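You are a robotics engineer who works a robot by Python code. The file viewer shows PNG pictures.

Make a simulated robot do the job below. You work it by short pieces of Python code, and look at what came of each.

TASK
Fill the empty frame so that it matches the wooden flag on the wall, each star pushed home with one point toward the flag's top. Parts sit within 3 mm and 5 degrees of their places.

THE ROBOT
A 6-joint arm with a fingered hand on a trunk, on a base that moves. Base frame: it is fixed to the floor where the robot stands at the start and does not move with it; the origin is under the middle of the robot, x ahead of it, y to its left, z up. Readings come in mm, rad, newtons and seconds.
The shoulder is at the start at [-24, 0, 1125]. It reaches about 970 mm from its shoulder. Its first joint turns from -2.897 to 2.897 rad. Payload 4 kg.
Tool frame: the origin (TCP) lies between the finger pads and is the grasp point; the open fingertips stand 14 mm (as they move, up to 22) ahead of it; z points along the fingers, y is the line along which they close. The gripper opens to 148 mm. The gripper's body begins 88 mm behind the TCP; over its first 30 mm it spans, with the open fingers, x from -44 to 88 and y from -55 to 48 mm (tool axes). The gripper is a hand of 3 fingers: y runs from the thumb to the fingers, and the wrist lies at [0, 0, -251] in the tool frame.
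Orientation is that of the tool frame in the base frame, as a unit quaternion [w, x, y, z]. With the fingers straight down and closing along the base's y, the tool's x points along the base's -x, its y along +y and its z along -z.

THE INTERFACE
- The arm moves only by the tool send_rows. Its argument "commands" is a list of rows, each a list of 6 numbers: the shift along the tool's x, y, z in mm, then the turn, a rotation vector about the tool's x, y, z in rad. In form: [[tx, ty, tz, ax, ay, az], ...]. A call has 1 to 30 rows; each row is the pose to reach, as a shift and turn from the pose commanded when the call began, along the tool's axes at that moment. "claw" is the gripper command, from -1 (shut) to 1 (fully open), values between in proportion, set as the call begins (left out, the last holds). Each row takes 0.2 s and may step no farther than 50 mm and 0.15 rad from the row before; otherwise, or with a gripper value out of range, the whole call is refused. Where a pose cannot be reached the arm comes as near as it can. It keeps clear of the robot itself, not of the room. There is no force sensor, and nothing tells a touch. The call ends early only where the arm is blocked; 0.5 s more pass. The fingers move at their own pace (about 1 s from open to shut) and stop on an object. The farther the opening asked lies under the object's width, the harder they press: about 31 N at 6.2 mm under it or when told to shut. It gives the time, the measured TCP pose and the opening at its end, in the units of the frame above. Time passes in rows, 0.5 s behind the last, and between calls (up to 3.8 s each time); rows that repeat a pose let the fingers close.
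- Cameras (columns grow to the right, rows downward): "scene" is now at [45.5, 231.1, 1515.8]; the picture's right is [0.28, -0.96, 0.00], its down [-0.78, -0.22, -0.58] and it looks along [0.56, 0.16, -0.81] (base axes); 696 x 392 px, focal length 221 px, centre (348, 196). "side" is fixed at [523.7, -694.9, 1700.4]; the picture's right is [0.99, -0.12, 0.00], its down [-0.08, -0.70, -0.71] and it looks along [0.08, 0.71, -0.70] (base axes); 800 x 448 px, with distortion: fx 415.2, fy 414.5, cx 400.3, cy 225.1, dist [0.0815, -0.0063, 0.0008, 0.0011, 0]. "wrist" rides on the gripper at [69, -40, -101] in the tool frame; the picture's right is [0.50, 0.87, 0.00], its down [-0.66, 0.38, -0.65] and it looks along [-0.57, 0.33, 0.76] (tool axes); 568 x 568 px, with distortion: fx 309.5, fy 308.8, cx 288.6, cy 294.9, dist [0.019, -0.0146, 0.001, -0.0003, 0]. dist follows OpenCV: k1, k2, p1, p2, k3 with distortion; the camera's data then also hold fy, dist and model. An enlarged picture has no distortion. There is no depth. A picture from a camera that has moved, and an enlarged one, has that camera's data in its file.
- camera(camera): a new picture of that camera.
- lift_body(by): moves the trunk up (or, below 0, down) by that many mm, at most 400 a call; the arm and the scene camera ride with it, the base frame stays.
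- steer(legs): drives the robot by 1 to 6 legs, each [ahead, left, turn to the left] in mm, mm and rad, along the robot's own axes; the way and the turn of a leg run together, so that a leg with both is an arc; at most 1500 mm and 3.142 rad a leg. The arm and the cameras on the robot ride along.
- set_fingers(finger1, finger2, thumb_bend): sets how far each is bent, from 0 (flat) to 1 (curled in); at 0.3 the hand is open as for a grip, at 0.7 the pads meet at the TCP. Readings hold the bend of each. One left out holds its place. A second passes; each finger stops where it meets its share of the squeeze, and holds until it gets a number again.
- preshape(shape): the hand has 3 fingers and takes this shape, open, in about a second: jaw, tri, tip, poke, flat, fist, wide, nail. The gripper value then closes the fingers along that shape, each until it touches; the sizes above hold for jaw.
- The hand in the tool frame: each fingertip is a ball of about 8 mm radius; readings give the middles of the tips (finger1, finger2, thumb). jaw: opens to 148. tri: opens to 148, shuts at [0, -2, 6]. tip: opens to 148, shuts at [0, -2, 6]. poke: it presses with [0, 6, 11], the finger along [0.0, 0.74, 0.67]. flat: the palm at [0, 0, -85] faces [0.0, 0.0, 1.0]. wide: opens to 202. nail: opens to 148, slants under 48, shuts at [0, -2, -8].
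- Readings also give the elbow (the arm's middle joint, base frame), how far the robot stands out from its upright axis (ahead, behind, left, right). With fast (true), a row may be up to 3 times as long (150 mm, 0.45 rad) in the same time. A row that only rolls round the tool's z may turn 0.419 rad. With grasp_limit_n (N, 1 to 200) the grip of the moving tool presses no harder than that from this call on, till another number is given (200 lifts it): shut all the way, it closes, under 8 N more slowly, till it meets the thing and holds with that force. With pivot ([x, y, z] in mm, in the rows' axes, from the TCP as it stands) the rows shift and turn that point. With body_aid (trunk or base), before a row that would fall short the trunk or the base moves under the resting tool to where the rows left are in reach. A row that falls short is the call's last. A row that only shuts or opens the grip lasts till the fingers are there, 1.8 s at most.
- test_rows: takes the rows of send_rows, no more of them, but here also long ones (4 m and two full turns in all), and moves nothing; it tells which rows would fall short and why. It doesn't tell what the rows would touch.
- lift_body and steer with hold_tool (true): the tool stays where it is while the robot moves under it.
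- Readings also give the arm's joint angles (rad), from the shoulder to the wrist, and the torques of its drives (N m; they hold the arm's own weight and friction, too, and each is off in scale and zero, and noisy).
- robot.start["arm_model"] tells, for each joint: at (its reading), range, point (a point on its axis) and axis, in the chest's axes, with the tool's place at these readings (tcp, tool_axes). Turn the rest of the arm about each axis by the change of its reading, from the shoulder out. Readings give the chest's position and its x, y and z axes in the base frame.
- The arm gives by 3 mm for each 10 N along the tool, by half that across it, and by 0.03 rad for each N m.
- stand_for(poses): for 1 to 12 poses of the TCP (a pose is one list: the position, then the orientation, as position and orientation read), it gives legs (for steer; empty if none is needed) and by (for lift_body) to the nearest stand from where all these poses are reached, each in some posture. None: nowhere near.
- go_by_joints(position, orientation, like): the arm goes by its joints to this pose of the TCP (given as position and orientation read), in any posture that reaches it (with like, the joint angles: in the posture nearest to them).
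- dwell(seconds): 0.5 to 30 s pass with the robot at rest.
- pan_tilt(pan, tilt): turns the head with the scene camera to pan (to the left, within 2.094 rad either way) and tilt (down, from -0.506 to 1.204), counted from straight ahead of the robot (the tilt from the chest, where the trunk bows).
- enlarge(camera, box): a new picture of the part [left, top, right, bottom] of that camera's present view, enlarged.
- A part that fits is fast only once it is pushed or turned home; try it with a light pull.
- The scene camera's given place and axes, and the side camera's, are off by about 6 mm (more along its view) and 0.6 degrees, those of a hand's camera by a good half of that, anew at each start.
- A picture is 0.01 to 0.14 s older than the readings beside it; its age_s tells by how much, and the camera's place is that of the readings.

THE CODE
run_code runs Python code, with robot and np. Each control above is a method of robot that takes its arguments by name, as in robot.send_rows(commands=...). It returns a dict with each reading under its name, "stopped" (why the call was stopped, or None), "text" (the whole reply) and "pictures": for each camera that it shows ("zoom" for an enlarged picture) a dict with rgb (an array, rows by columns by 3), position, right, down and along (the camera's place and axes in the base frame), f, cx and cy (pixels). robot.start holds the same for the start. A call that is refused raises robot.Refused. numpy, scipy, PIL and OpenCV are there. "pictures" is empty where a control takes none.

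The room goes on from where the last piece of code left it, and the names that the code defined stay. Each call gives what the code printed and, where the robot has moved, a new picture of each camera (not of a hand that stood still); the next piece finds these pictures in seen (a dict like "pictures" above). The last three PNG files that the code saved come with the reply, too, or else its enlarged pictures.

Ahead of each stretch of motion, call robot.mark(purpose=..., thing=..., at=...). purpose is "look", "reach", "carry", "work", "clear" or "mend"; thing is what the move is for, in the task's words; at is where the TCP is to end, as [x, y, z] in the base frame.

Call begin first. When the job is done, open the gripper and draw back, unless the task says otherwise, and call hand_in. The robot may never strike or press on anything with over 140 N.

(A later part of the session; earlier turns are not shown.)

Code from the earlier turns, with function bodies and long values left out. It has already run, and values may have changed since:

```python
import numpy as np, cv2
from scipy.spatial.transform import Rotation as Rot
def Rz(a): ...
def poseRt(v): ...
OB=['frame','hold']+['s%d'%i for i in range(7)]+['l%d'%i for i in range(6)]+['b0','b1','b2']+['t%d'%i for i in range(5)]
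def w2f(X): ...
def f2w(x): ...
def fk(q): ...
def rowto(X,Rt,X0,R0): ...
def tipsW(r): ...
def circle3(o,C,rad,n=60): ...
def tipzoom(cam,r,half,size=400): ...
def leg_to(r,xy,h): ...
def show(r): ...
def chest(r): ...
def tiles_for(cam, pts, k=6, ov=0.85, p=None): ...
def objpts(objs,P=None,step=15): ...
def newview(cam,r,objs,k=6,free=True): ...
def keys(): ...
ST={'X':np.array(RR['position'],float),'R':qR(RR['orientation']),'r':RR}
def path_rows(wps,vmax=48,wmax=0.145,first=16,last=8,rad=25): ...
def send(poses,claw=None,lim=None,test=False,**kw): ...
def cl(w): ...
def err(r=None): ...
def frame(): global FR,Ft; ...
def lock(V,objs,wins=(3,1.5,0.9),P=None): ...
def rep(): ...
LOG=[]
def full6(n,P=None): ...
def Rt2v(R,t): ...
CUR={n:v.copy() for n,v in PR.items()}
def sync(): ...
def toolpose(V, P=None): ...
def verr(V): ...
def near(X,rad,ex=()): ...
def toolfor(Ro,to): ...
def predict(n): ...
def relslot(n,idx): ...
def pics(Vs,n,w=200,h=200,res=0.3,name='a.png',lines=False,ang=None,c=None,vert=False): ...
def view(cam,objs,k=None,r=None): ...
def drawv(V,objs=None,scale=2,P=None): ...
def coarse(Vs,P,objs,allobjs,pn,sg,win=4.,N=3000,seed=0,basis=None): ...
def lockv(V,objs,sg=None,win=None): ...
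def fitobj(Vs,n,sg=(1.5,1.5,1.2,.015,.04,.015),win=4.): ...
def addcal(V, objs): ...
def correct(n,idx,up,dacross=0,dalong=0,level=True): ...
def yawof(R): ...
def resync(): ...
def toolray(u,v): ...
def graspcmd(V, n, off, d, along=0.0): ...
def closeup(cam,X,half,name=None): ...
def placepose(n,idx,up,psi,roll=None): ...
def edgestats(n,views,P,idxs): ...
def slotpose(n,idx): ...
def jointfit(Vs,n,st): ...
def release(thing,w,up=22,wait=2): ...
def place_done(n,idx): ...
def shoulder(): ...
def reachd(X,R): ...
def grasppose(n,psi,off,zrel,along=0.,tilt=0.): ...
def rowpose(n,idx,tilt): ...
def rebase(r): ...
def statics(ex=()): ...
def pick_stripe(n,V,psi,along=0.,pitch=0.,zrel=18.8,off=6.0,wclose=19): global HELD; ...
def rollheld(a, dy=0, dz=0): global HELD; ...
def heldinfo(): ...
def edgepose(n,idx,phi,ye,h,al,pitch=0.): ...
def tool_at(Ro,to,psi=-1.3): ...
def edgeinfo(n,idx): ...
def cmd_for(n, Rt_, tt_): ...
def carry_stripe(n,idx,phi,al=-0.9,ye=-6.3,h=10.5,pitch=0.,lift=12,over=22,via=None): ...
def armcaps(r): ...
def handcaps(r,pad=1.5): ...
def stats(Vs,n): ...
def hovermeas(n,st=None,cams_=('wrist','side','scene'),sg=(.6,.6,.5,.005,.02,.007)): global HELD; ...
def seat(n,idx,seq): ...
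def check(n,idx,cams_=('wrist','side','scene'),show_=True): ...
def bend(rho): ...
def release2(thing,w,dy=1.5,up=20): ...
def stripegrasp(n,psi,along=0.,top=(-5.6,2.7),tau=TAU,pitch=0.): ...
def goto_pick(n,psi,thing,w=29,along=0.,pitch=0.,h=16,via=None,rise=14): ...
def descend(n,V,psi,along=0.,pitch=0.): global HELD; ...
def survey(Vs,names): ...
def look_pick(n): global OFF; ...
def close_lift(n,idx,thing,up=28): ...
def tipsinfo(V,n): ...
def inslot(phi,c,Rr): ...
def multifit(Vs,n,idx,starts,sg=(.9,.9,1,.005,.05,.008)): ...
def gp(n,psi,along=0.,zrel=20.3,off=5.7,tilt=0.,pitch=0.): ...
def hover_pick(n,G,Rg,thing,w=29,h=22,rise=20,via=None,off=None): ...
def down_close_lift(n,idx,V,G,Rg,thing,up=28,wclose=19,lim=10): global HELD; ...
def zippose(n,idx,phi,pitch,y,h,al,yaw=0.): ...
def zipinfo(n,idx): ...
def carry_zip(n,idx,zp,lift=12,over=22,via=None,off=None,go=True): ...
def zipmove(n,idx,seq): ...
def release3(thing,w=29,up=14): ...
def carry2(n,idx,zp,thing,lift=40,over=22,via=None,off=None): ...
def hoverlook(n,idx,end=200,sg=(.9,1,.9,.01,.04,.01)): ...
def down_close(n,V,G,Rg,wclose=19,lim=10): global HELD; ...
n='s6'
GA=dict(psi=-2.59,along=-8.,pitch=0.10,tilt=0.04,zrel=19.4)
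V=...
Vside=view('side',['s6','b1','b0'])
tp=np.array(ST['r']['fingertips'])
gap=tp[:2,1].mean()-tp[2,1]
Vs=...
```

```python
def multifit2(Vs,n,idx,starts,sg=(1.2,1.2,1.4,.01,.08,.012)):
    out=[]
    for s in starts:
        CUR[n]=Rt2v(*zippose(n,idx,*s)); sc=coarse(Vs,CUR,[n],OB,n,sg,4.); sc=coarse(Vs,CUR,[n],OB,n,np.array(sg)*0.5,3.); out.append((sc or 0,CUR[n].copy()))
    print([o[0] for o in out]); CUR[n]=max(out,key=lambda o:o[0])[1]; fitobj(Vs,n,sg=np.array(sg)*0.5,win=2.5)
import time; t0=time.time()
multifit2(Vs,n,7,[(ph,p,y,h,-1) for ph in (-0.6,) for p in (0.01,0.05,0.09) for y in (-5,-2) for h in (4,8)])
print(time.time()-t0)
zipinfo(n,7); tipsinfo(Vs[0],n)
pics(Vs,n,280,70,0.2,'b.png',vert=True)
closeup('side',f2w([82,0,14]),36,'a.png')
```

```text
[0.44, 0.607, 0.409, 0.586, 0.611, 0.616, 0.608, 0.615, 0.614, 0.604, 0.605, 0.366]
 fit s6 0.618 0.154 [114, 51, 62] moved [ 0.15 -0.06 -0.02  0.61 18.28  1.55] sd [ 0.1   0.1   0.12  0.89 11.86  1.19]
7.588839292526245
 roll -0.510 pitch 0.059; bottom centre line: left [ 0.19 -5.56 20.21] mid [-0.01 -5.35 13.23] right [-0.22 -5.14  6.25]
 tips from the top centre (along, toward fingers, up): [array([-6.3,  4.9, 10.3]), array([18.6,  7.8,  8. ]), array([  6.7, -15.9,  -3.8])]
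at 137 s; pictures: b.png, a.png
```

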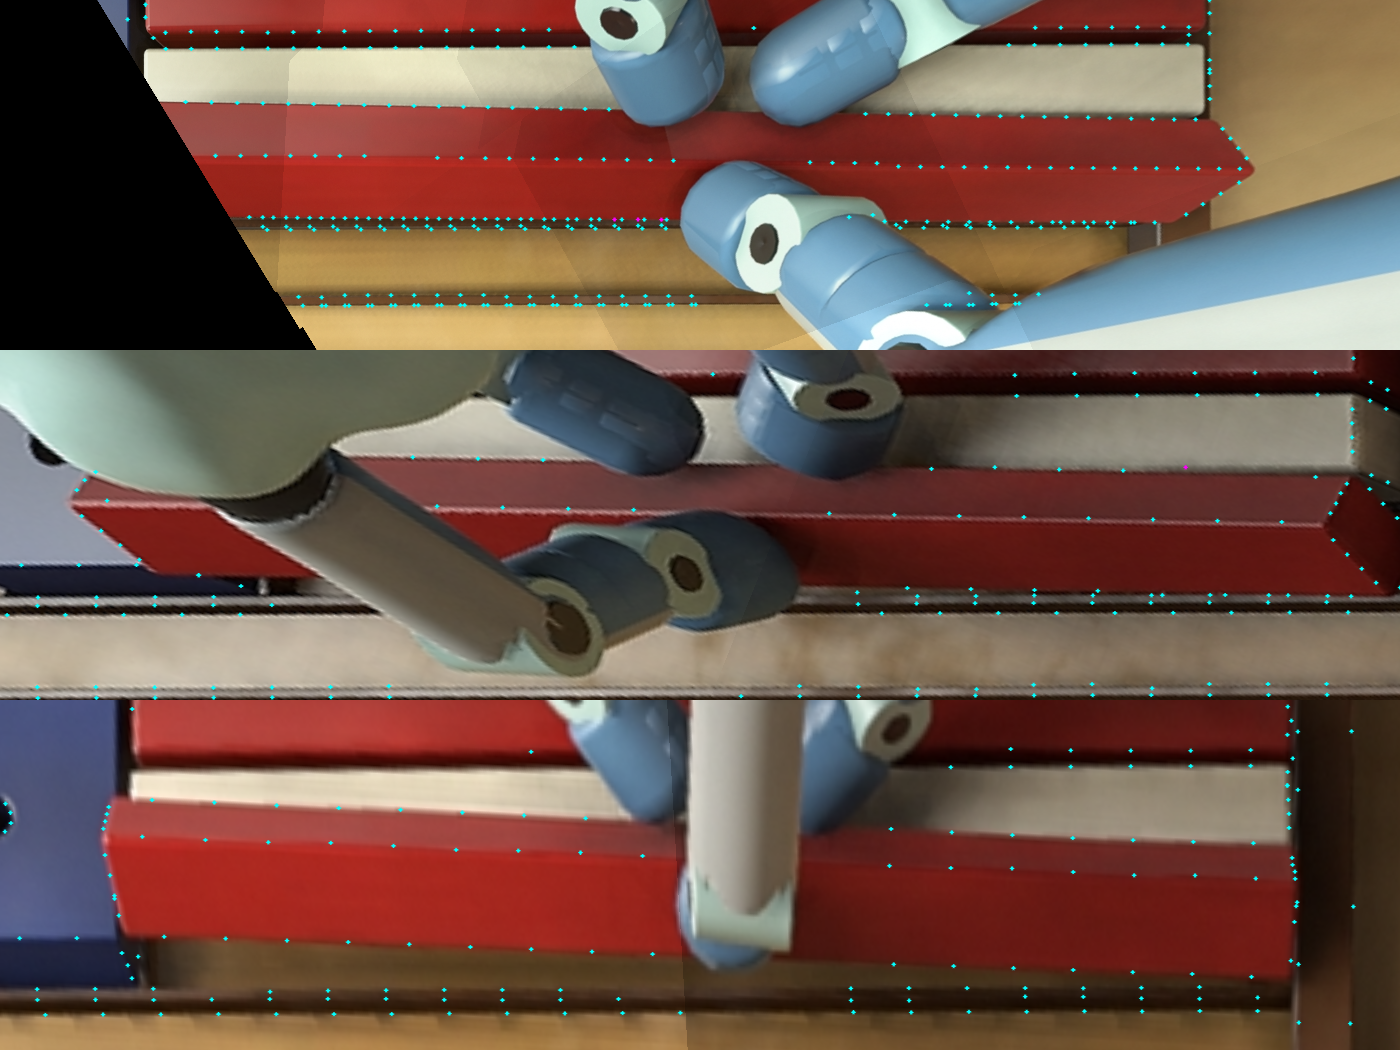

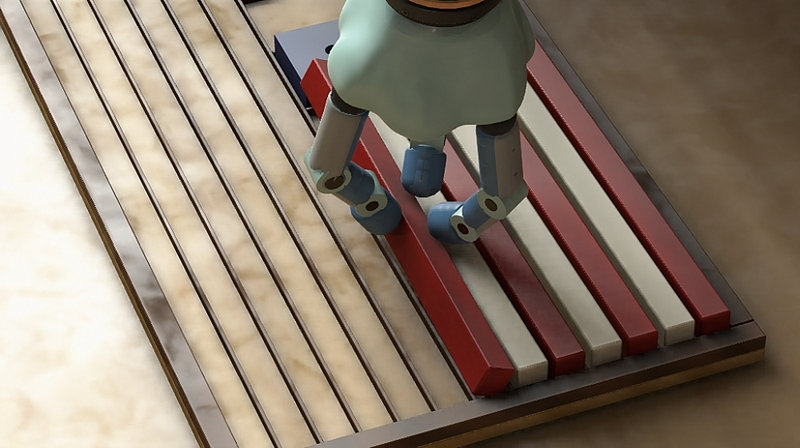

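```python
Xt,Rt=toolpose(Vs[0]); Ro,to=poseRt(CUR[n]); HELD=(Rt.T@Ro,Rt.T@(to-Xt))
def fz(phi,pitch,yf,zf,al): return (phi,pitch,yf-7.75*np.cos(phi),zf+7.75*abs(np.sin(phi)),al)
seq=[fz(-0.43,0.052,3.3,2.3,-0.4),fz(-0.32,0.037,5.5,1.8,-0.4),fz(-0.2,0.02,7.2,1.2,-0.3),fz(-0.1,0.008,7.7,0.5,-0.3),fz(-0.04,0.001,7.9,0,-0.3)]
rows=[cmd_for(n,*zippose(n,7,*s)) for s in seq]
print([w2f(X).round(1) for X,R in rows]); print(send(rows,test=True))
robot.mark(purpose='mend',thing='red stripe',at=rows[-1][0].tolist())
r=send(rows); err()
Vs=hovermeas(n,sg=(1,1,1,.008,.08,.008)); zipinfo(n,7); tipsinfo(Vs[0],n)
pics(Vs,n,280,70,0.2,'b.png',vert=True); closeup('side',f2w([200,0,12]),16,'a.png')
```

```text
[array([92. ,  3.3, 37.8]), array([91.6,  2.2, 35.5]), array([91.2,  0.4, 32.5]), array([90.8, -2. , 29.6]), array([90.6, -3.5, 27.7])]
every row is in reach
fingertips at the last pose, as now bent (base frame): [[622.0, 281.0, 880.0], [632.0, 258.0, 877.0], [606.0, 264.0, 866.0]]
t 138.6 pos [616.8, 266.7, 879.6] err [-1.07 -0.24  0.35] [ 5.7 -3.6  6.8] w 18.1 tips [[14.8, 9.0, 6.9], [-15.3, 8.6, 6.3], [0.0, -17.6, 6.2]] chest 1129.8
 lock wrist 0.563 {'n': 630, 'med': 0.086} [ 0.41 -0.16 -0.66 -0.87  4.41  0.72]
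 lock side 0.68 {'n': 776, 'med': 0.198} [ 0.35 -0.14  0.02  0.23  0.31 -0.9 ]
 lock scene 0.704 {'n': 868, 'med': 0.078} [ 0.92 -1.31  1.55 -0.9  -0.89 -1.74]
 fit s6 0.553 0.089 [81, 24, 24] moved [-0.22 -0.06 -1.35 -3.09 38.07 -4.05] sd [ 0.28  0.2   0.22  2.29 16.22  2.42]
 joint 0.1 sd [ 0.29  0.2   0.23  2.3  16.28  2.45] [0.06, 0.52, 0.14]
 tool seen-cmd [0.22 2.1  0.23] [ 3.4 -6.   6.4]
 roll 0.006 pitch 0.002; bottom centre line: left [-0.4  -0.03 -0.06] mid [-0.4   0.2  -0.27] right [-0.4   0.43 -0.47]
 tips from the top centre (along, toward fingers, up): [array([-8.8,  7.3, 10.1]), array([21.1,  8.8,  6.7]), array([  6.1, -15.6,  -3.2])]
at 139 s; pictures: scene, wrist, side, b.png, a.png
```

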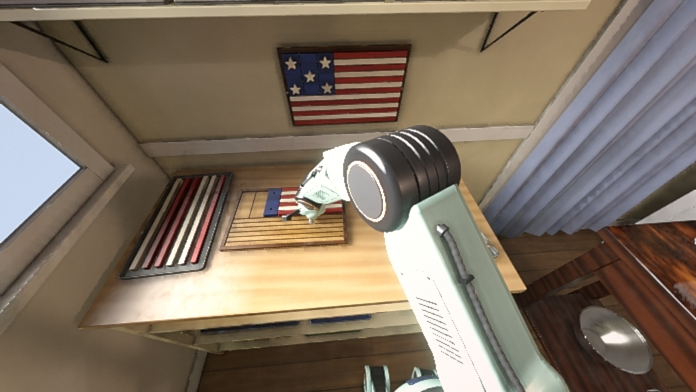

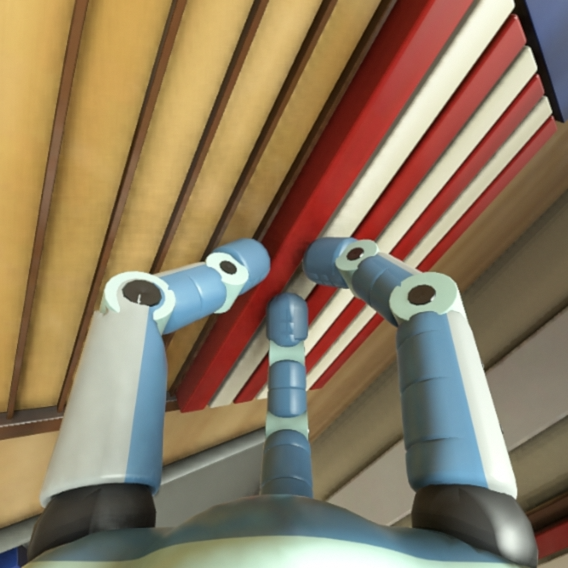

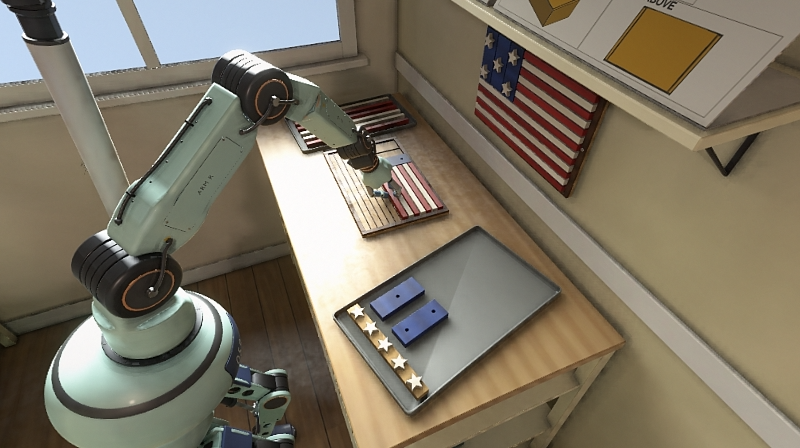

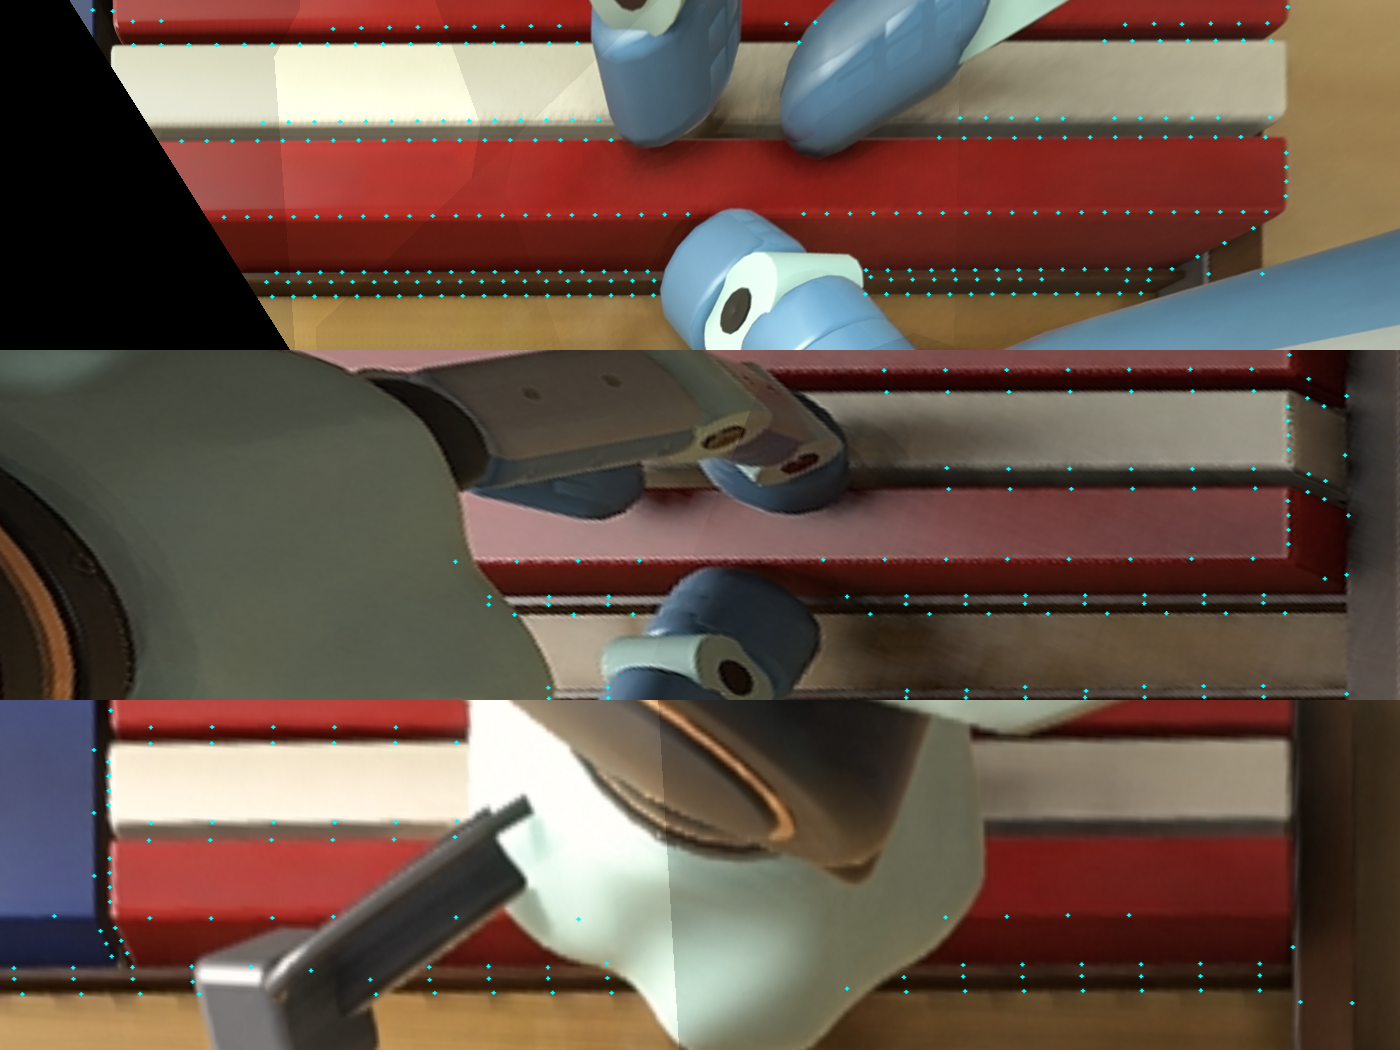

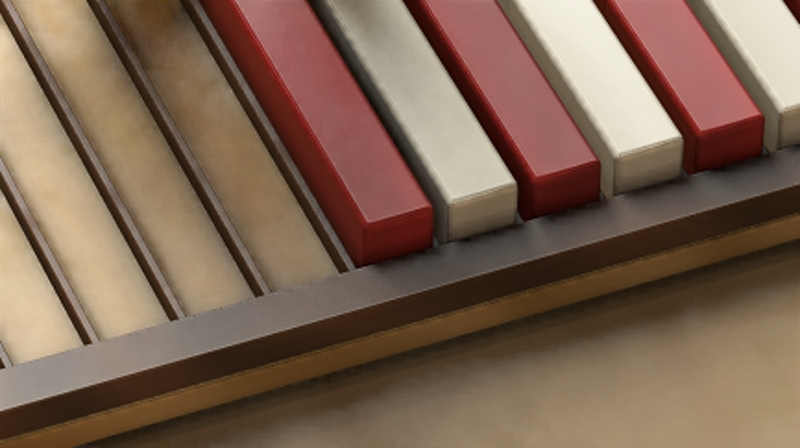

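```python
place_done('s6',7)
X0=ST['X'].copy(); R0=ST['R'].copy(); Rs=poseRt(CUR['frame'])[0]
robot.mark(purpose='clear',thing='red stripe',at=(X0+[0,0,34]).tolist())
r=send([(X0+Rs@[0,-0.8,2.5],R0),(X0+Rs@[0,-3,14],R0),(X0+Rs@[0,-5,34],R0)],claw=cl(26)); err()
Vs=check('s6',7)
print(CUR['bd'] if 'bd' in CUR else [k for k in CUR if not k.startswith('v')]); print(CUR['b0'],CUR['b1'])
n='b0'; GA=dict(psi=0.549,zrel=19.5,off=10.5,tilt=-0.04)
G,Rg=gp(n,**GA); print(w2f(G),reachd(G,Rg))
```

```text
t 139.7 pos [611.5, 266.1, 912.8] err [-1.56  0.5  -0.45] [ 2.9 -4.   6.2] w 25.8 tips [[18.9, 11.0, 5.7], [-18.4, 10.3, 6.7], [0.0, -21.2, 6.1]] chest 1129.8
 lock wrist 0.633 {'n': 585, 'med': 0.09} [ 0.71 -0.75 -0.71 -0.96  1.07 -1.14]
 lock side 0.685 {'n': 854, 'med': 0.19} [ 0.35 -0.14  0.03  0.22  0.33 -1.07]
 lock scene 0.687 {'n': 884, 'med': 0.078} [ 1.04 -1.21  1.41 -0.82 -0.96 -1.71]
 fit s6 0.561 0.147 [66, 40, 39] moved [-0.12  0.3   0.06  2.13  6.53 -0.03] sd [ 0.23  0.14  0.2   1.6  14.99  2.14]
 in slot axes: along,across,up [-0.32 -0.03  0.06] roll,pitch,yaw mrad [ 6.5 -0.   2.1]
[129.872  50.745  17.775  40.047   4.517]
[ 596.805 -107.806    0.55 ] [ 641.251 -180.375    0.55 ]
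[ 435.562 -127.574   12.674] 467.57797720488134
at 140 s; pictures: scene, wrist, side, b.png
```

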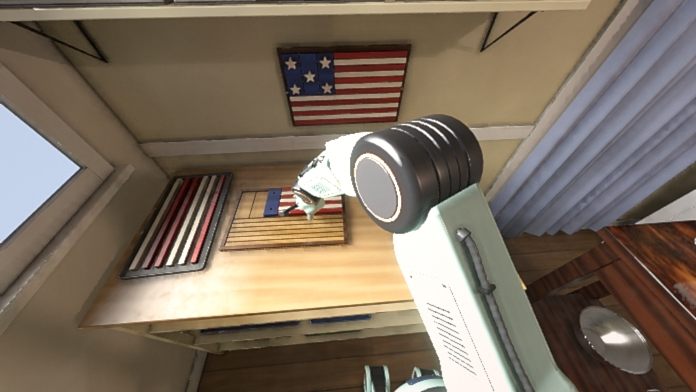

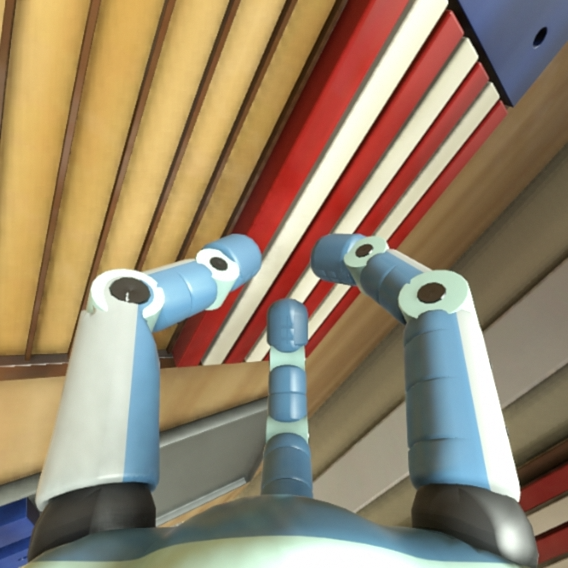

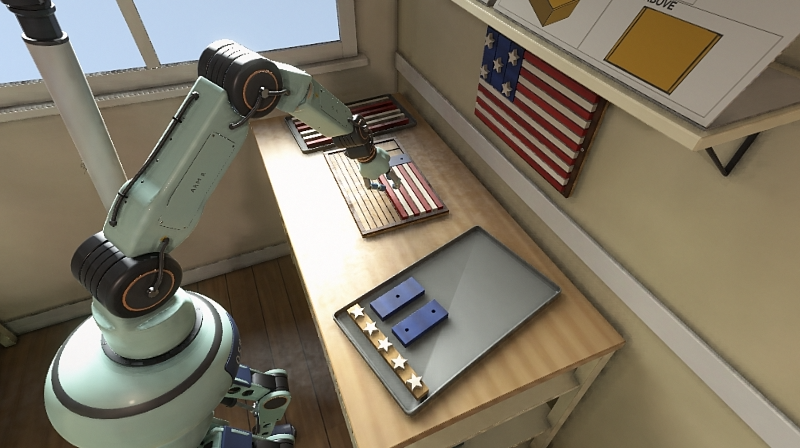

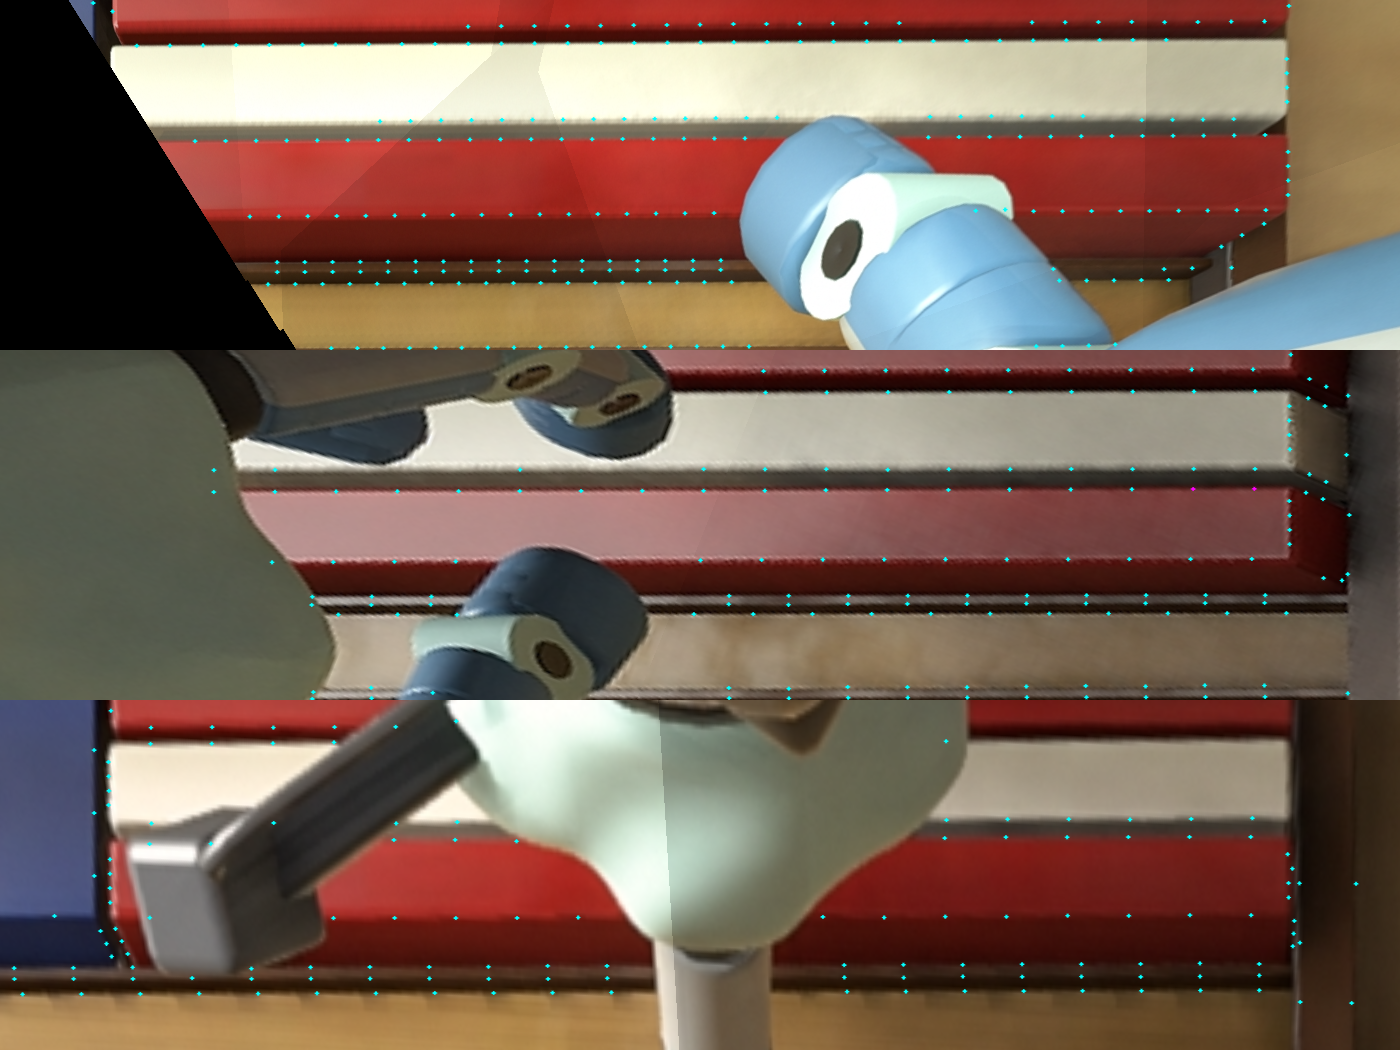

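```python
place_done('s6',7)
if hover_pick(n,G,Rg,'blue block',w=88,rise=16,h=24):
    V=look_pick(n); pics([V],n,220,220,0.3,'b.png',ang=0.549)
```

```text
17 every row is in reach 468 lowest [900, 904, 903, 903, 902, 902, 901, 901, 901, 900, 900, 900, 899, 898, 889, 880, 874]
t 143.4 pos [591.6, -99.5, 887.9] err [-0.6   0.66 -0.29] [ 1.3 -2.8  3.4] w 88.4 tips [[44.0, 25.8, 6.1], [-45.3, 26.5, 6.6], [0.0, -51.5, 5.9]] chest 1129.8
 lock wrist 0.548 {'n': 319, 'med': 0.115} [-1.14 -0.85  0.17 -1.49 -0.02 -1.58]
 part score 0.626 moved [-0.04  0.15 -0.21]
 tool seen-cmd [ 1.49  1.78 -0.09] [ 2.7 -5.1  0.3]
at 143 s; pictures: scene, wrist, side, b.png
```

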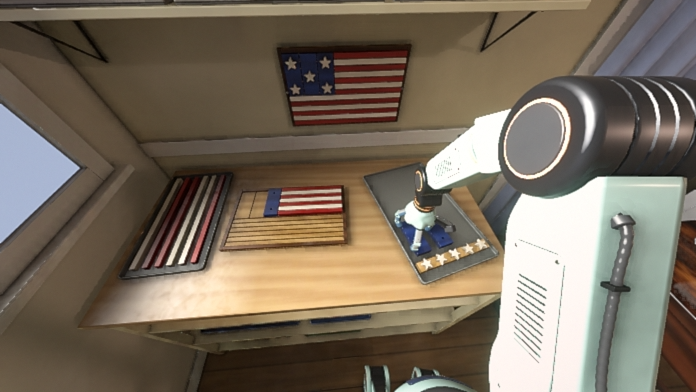

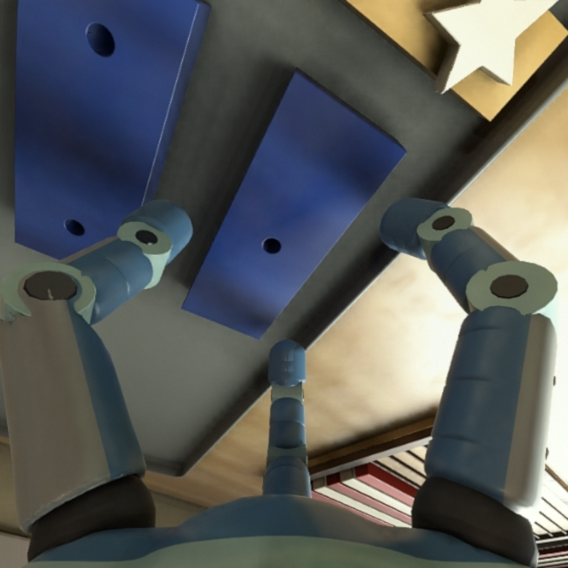

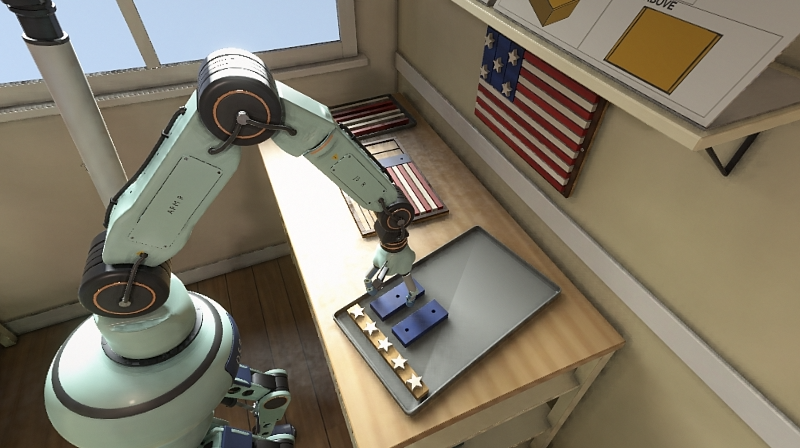

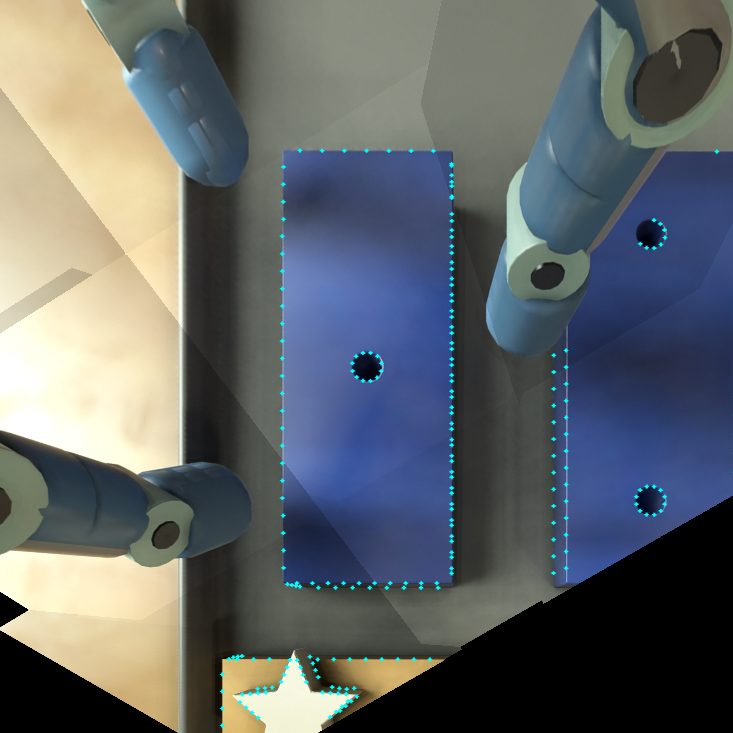

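```python
def Lh(n): return {'s':CUR['sd'][2]/2,'l':CUR['sd'][3]/2,'b':CUR['bd'][0]/2}[n[0]]
def zippose(n,idx,phi,pitch,y,h,al,yaw=0.):
    Rs,ts=slotpose(n,idx); L=Lh(n)*np.sign(pitch)
    Rr=Rz(yaw)@Rot.from_rotvec([0,pitch,0]).as_matrix()@Rot.from_rotvec([phi,0,0]).as_matrix()
    return Rs@Rr, ts+Rs@(np.array([L+al,y,h])-Rr@[L,0,0])
def zipinfo(n,idx):
    Rs,ts=slotpose(n,idx); Ro,to=poseRt(CUR[n])
    if (Rs.T@Ro)[0,0]<0: Ro=Ro@Rz(np.pi)
    L=Lh(n); Rr=Rs.T@Ro; c=Rs.T@(to-ts); phi=np.arctan2(Rr[2,1],Rr[2,2])
    print(' roll %.3f pitch %.3f; bottom centre line: -end'%(phi,-Rr[2,0]),(c+Rr@[-L,0,0]+[L,0,0]).round(2),'mid',c.round(2),'+end',(c+Rr@[L,0,0]-[L,0,0]).round(2)); return phi,c,Rr
def grab_block(n,idx,V,G,Rg,up=46):
    global HELD
    e,a=V['verr']; Gc=G-e; Rc=Rot.from_rotvec(-0.6*a).as_matrix()@Rg
    send(path_rows([(Gc+[0,0,9],Rc),(Gc,None)],first=12,last=6,rad=3)); err()
    r=send([(ST['X'],ST['R'])],claw=-1,lim=12); err()
    CUR[n]=full6(n,CUR); Ro,to=poseRt(CUR[n]); HELD=(Rg.T@Ro,Rg.T@(to-G)); heldinfo()
    robot.mark(purpose='carry',thing='blue block',at=(slotpose(n,idx)[1]+[0,0,30]).tolist())
    X0=ST['X'].copy(); send(path_rows([(X0+[0,0,up],None)],first=7,last=12)); err()
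    Vs=hovermeas(n,statics([n]),sg=(1.2,1.2,1.2,.015,.04,.02)); heldinfo(); tipsinfo(Vs[0],n); return Vs
Vs=grab_block(n,1,V,*gp(n,**GA))
pics(Vs,n,130,200,0.3,'b.png',ang=0.549)
```

```text
t 144.4 pos [588.1, -100.6, 864.1] err [-1.57 -0.31 -0.17] [0.8 1.8 1.7] w 88.4 tips [[44.0, 25.8, 6.1], [-45.3, 26.5, 6.6], [0.0, -51.5, 5.9]] chest 1129.8
t 145.7 pos [588.1, -100.5, 864.5] err [-1.57 -0.21  0.23] [-0.6 -0.7  1.8] w 67.5 tips [[34.3, 21.3, 5.4], [-36.9, 21.6, 6.2], [1.1, -43.5, 5.8]] chest 1129.8
 in hand: roll -0.040 pitch -0.000 yaw 0.000 top centre [  0.  -10.7   1.5]
t 147.0 pos [589.6, -99.7, 911.2] err [-0.07  0.59  0.93] [ 1.3 -0.2 -0.1] w 59.6 tips [[23.1, 18.2, 3.6], [-23.1, 17.6, 4.0], [0.2, -42.8, 5.9]] chest 1129.8
 lock wrist 0.614 {'n': 434, 'med': 0.147} [ 0.26 -0.44  0.01 -1.95 -0.9   1.37]
 lock side 0.663 {'n': 775, 'med': 0.126} [-0.26  0.25 -0.46  0.41  0.56  0.85]
 lock scene 0.703 {'n': 1482, 'med': 0.233} [ 0.95  1.43  0.43  1.87 -0.12  0.79]
 fit b0 0.709 0.07 [110, 52, 23] moved [  1.09  -0.65  -0.29  -0.27 -14.21   2.43] sd [0.05 0.05 0.08 0.78 3.26 1.48]
 joint 0.176 sd [0.05 0.06 0.09 0.79 3.3  1.51] [0.07, 0.06, 0.08]
 tool seen-cmd [1.02 1.36 0.66] [2.7 0.2 0.4]
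 in hand: roll -0.026 pitch -0.002 yaw 0.000 top centre [ -0.6 -11.5   1.8]
 tips from the top centre (along, toward fingers, up): [array([-23.7,  29.7,  -2.6]), array([22.5, 29.1, -2.9]), array([ -0.8, -31.4,  -3.3])]
at 147 s; pictures: scene, wrist, side, b.png
```

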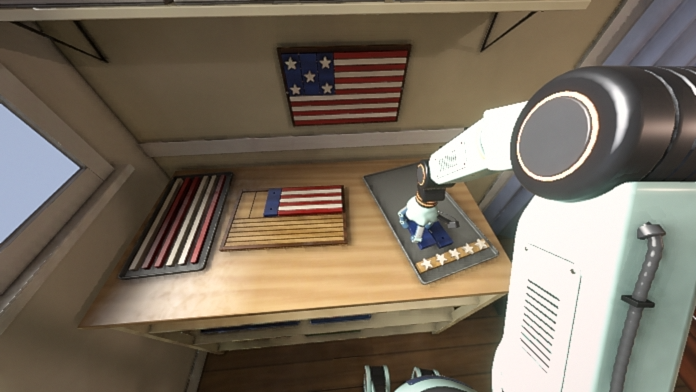

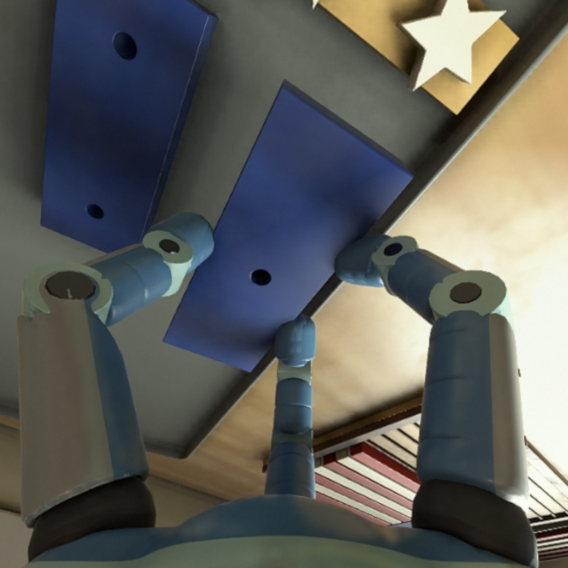

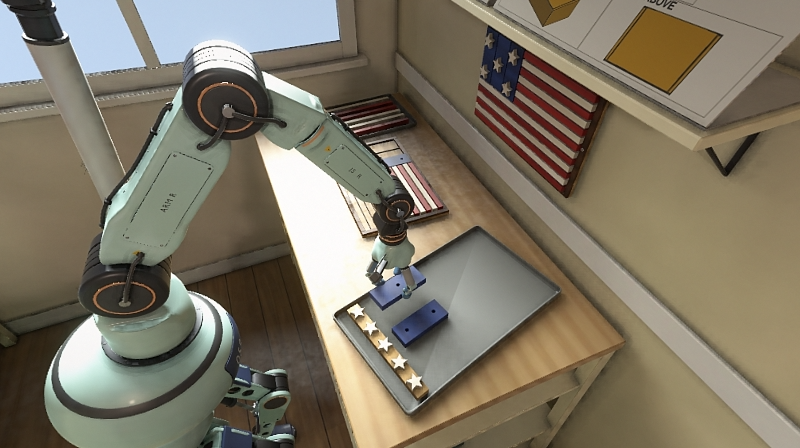

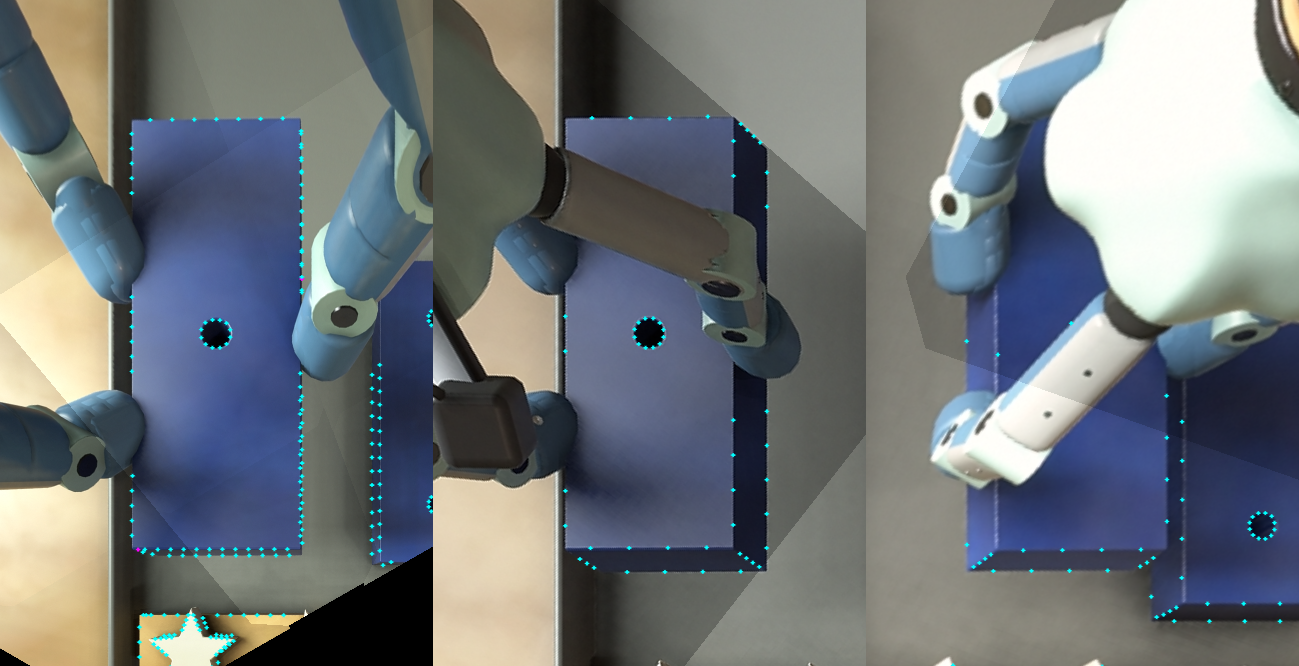

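```python
r=ST['r']; bx,by,bh=r['robot x, y, heading']; bf=w2f([bx,by,851.5]); sh=w2f(shoulder()); print(bf,sh)
tgt=f2w([bf[0]+(88-sh[0]),-575.5,0]); leg=leg_to(r,tgt,bh); print(leg)
Xe=ST['X']+np.r_[tgt[:2]-[bx,by],0]
robot.mark(purpose='carry',thing='blue block',at=(slotpose(n,1)[1]+[0,0,30]).tolist())
r=robot.steer(legs=[leg]); print(r['stopped']); rebase(r); err(); print(r['robot x, y, heading'],w2f(shoulder()),w2f(ST['X']))
```

```text
[ 400.069 -573.163   -0.012] [ 397.967 -596.818  274.319]
[-35.890662093724195, 307.8907207463355, 0.0]
None
t 150.4 pos [503.5, 199.1, 910.2] err [0. 0. 0.] [0. 0. 0.] w 59.3 tips [[22.3, 19.0, 3.8], [-23.3, 19.5, 3.5], [0.2, -42.8, 5.9]] chest 1129.5
[68.3, 117.5, 0.163] [  87.191 -599.27   274.019] [ 125.19  -131.898   58.688]
at 150 s; pictures: scene, wrist, side
```

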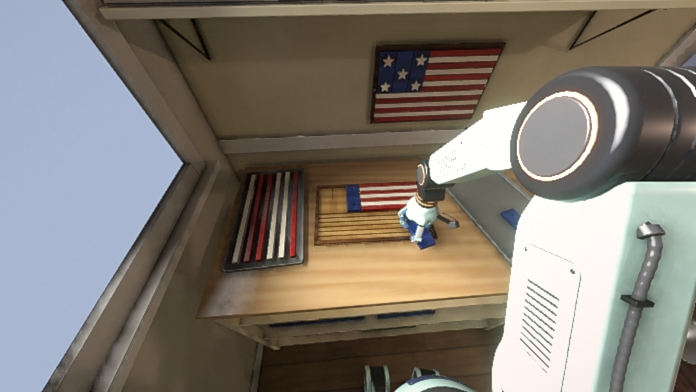

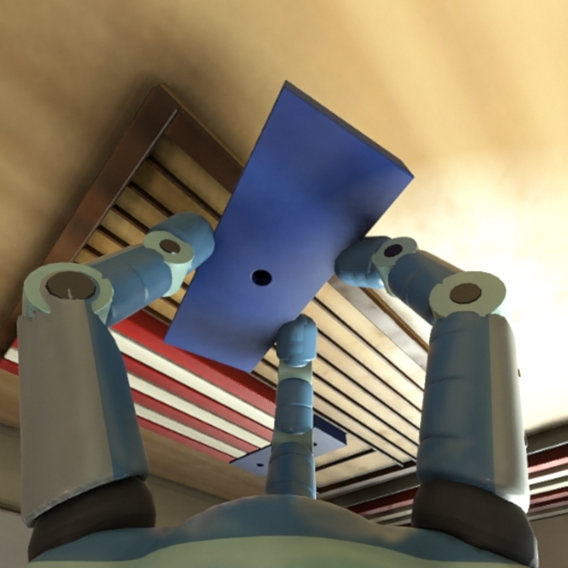

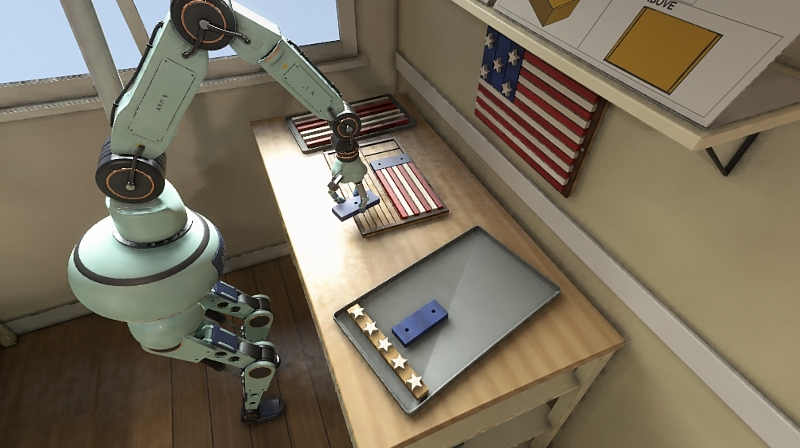

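```python
Vs=hovermeas(n,sg=(1.2,1.2,1.2,.01,.02,.01)); heldinfo(); tipsinfo(Vs[0],n)
def carry_block(n,idx,zp,off,over=20,pre=None):
    X1,R1=tool_at(*zippose(n,idx,*zp),psi=0.272); X1=X1-off
    ps_=path_rows((pre or [])+[(X1+[0,0,over],R1),(X1,None)],first=14,last=5,vmax=44,wmax=0.135,rad=15)
    t=send(ps_,test=True).split('\n')[0]; print(len(ps_),t,round(reachd(X1,R1)))
    if t.startswith('every'): send(ps_); err(); return True
def blocklook(n,idx,sg=(.9,.9,.9,.01,.02,.01)):
    Vs=hovermeas(n,sg=sg); zipinfo(n,idx); heldinfo(); tipsinfo(Vs[0],n)
    pics(Vs,n,120,180,0.26,'b.png'); closeup('side',CUR[n][:3]+[0,0,5],26,'a.png'); return Vs
e=Vs[0]['verr'][0]
if np.abs(e-[0,1.5,0]).max()<3 and carry_block(n,1,(-0.04,-0.15,0.3,9.5,2.5),np.array([0.3,1.5,0])):
    Vs=blocklook(n,1)
```

```text
lock wrist 0.639 {'n': 703, 'med': 0.085} [ 0.15  2.21  0.37  1.    0.52 -2.91]
 lock side 0.71 {'n': 824, 'med': 0.225} [ 0.42 -0.19  0.1   0.23  0.27 -1.1 ]
 lock scene 0.636 {'n': 1039, 'med': 0.13} [ 0.31 -0.92  0.67 -1.07 -0.9  -1.13]
 fit b0 0.77 0.08 [115, 54, 26] moved [-0.16  0.49 -0.13  0.09  5.25 -3.59] sd [0.04 0.05 0.07 0.86 3.08 1.24]
 joint 0.126 sd [0.06 0.09 0.1  0.89 3.21 1.34] [0.06, 0.11, 0.12]
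 tool seen-cmd [1.78 2.09 0.93] [-0.9  0.5  1.1]
 in hand: roll -0.030 pitch 0.001 yaw 0.000 top centre [ -0.7 -11.1   1.9]
 tips from the top centre (along, toward fingers, up): [array([-23. ,  30.1,  -2.8]), array([22.6, 30.6, -2.5]), array([ -0.9, -31.8,  -3.1])]
12 every row is in reach 660
t 153.0 pos [613.6, 496.6, 890.1] err [-0.86  1.64  0.6 ] [-3.1 -1.3 -2. ] w 59.3 tips [[21.5, 18.7, 2.4], [-22.3, 19.2, 2.9], [0.2, -42.8, 5.9]] chest 1129.9
 lock wrist 0.457 {'n': 364, 'med': 0.104} [ 1.45  1.97  0.67 -2.42 -2.74  0.46]
 lock side 0.709 {'n': 1137, 'med': 0.17} [ 0.36 -0.14  0.01  0.25  0.28 -1.19]
 lock scene 0.516 {'n': 475, 'med': 0.101} [ 0.1  -1.7  -0.15 -1.85 -0.46 -1.33]
 fit b0 0.641 0.083 [114, 42, 42] moved [ 0.04 -0.13  0.2  -2.12 -3.74  2.73] sd [0.06 0.05 0.08 0.91 3.3  1.65]
 joint 0.123 sd [0.06 0.06 0.09 0.99 3.33 1.74] [0.07, 0.15, 0.12]
 tool seen-cmd [1.51 3.79 0.34] [-3.  -4.3 -3.7]
 roll -0.047 pitch -0.151; bottom centre line: -end [ 4.31  2.27 10.  ] mid [ 3.57  1.96 19.77] +end [ 2.83  1.65 29.54]
 in hand: roll -0.027 pitch -0.002 yaw 0.002 top centre [ -0.8 -11.2   1.7]
 tips from the top centre (along, toward fingers, up): [array([-22.3,  29.8,  -1.5]), array([21.5, 30.4, -1.9]), array([ -0.9, -31.7,  -3.3])]
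at 153 s; pictures: scene, wrist, side, b.png, a.png
```

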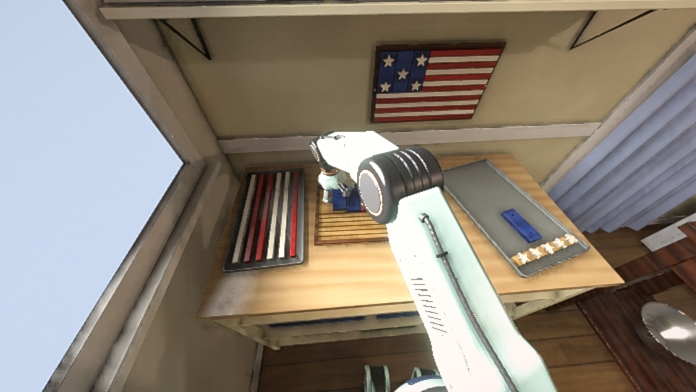

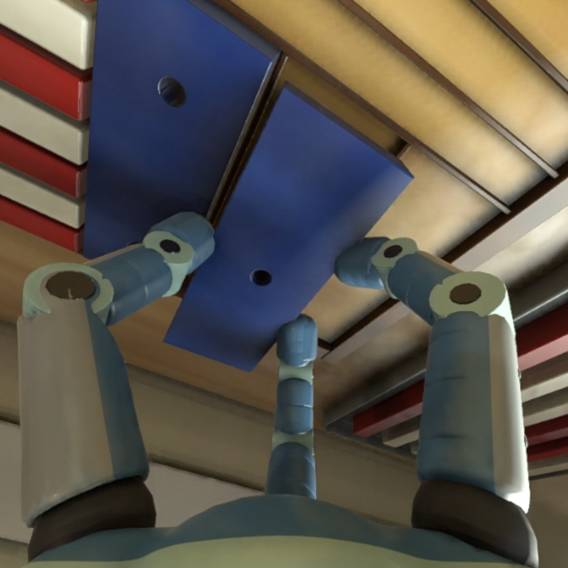

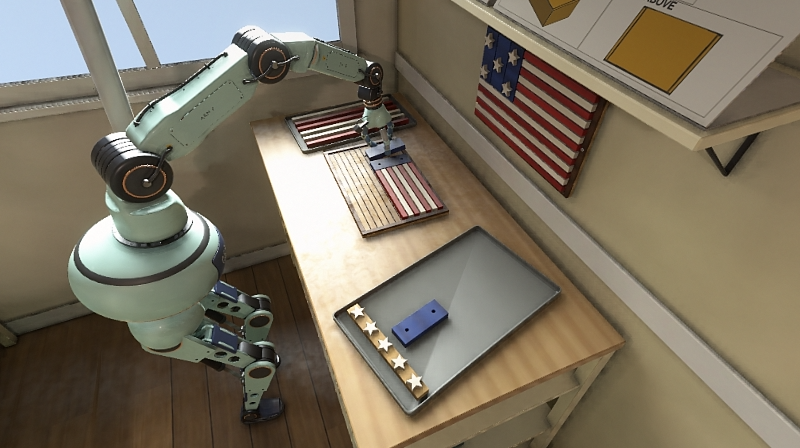

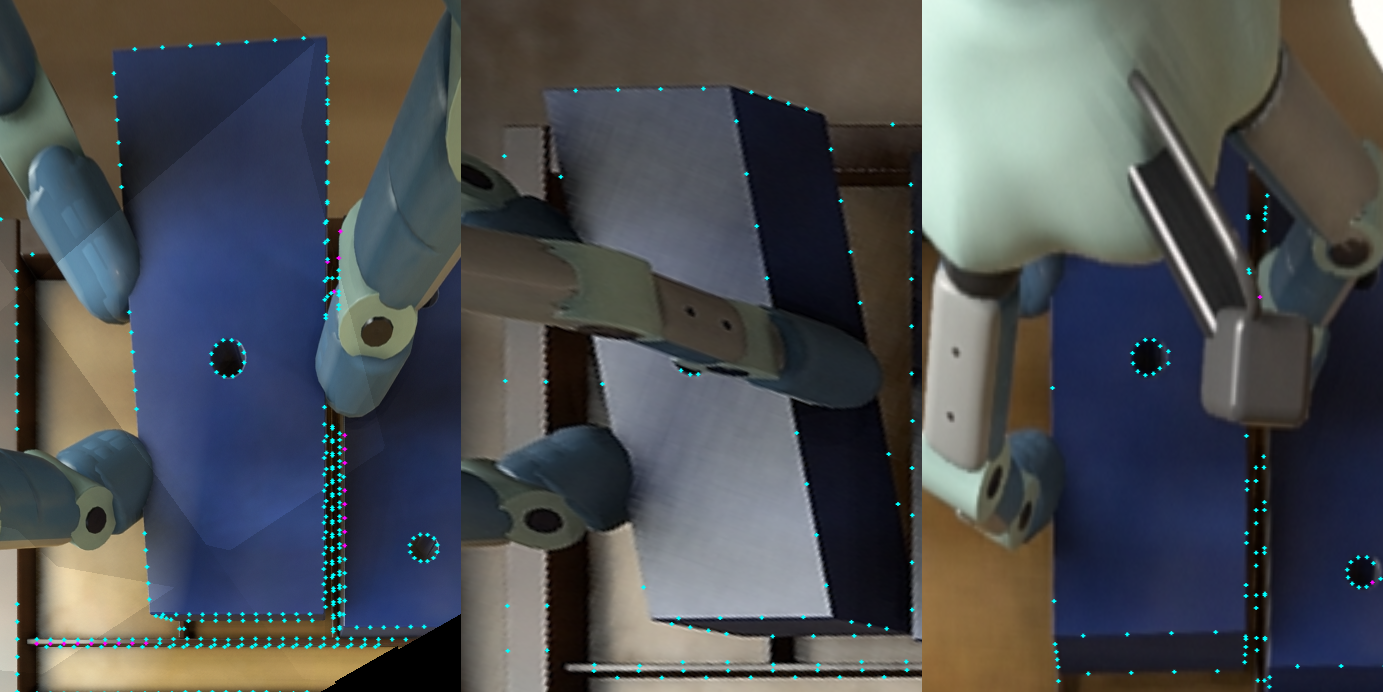

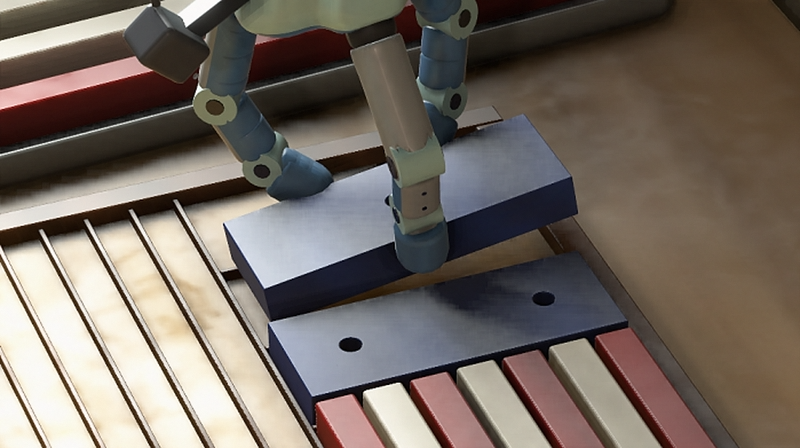

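```python
zipmove(n,1,[(-0.04,-0.147,0.1,7.5,2.6),(-0.04,-0.146,0,3.8,1.6),(-0.035,-0.146,0,1.3,0.8),(-0.03,-0.146,0,1.1,-0.3)])
Vs=blocklook(n,1,sg=(.7,.7,.7,.01,.02,.01))
```

```text
t 154.0 pos [610.2, 492.0, 881.3] err [-0.52  0.48  0.85] [-3.6  3.5 -4.3] w 59.4 tips [[21.5, 18.7, 2.4], [-22.3, 19.2, 2.9], [0.2, -42.8, 5.9]] chest 1130.0
 lock wrist 0.466 {'n': 340, 'med': 0.095} [ 0.72  1.44  0.62 -3.13 -1.45 -1.16]
 lock side 0.705 {'n': 1136, 'med': 0.17} [ 0.37 -0.15  0.03  0.24  0.28 -1.18]
 lock scene 0.538 {'n': 540, 'med': 0.111} [ 0.21 -1.41 -0.14 -1.45 -0.64 -1.32]
 fit b0 0.568 0.079 [111, 37, 42] moved [-0.28 -0.22  0.14 -2.68 -8.26 37.73] sd [0.06 0.06 0.08 0.91 3.27 1.62]
 joint 0.12 sd [0.07 0.07 0.09 1.03 3.37 1.72] [0.06, 0.11, 0.23]
 tool seen-cmd [2.19 3.34 0.78] [-3.3 -2.3 -0.9]
 roll -0.036 pitch -0.106; bottom centre line: -end [-0.38 -0.71  4.11] mid [-0.75 -0.71 11.02] +end [-1.12 -0.72 17.93]
 in hand: roll -0.021 pitch -0.039 yaw 0.002 top centre [ -1.1 -11.2   1.6]
 tips from the top centre (along, toward fingers, up): [array([-22.7,  29.8,  -2.3]), array([21.1, 30.4, -1.1]), array([ -1.1, -31.7,  -3.7])]
at 154 s; pictures: scene, wrist, side, b.png, a.png
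```

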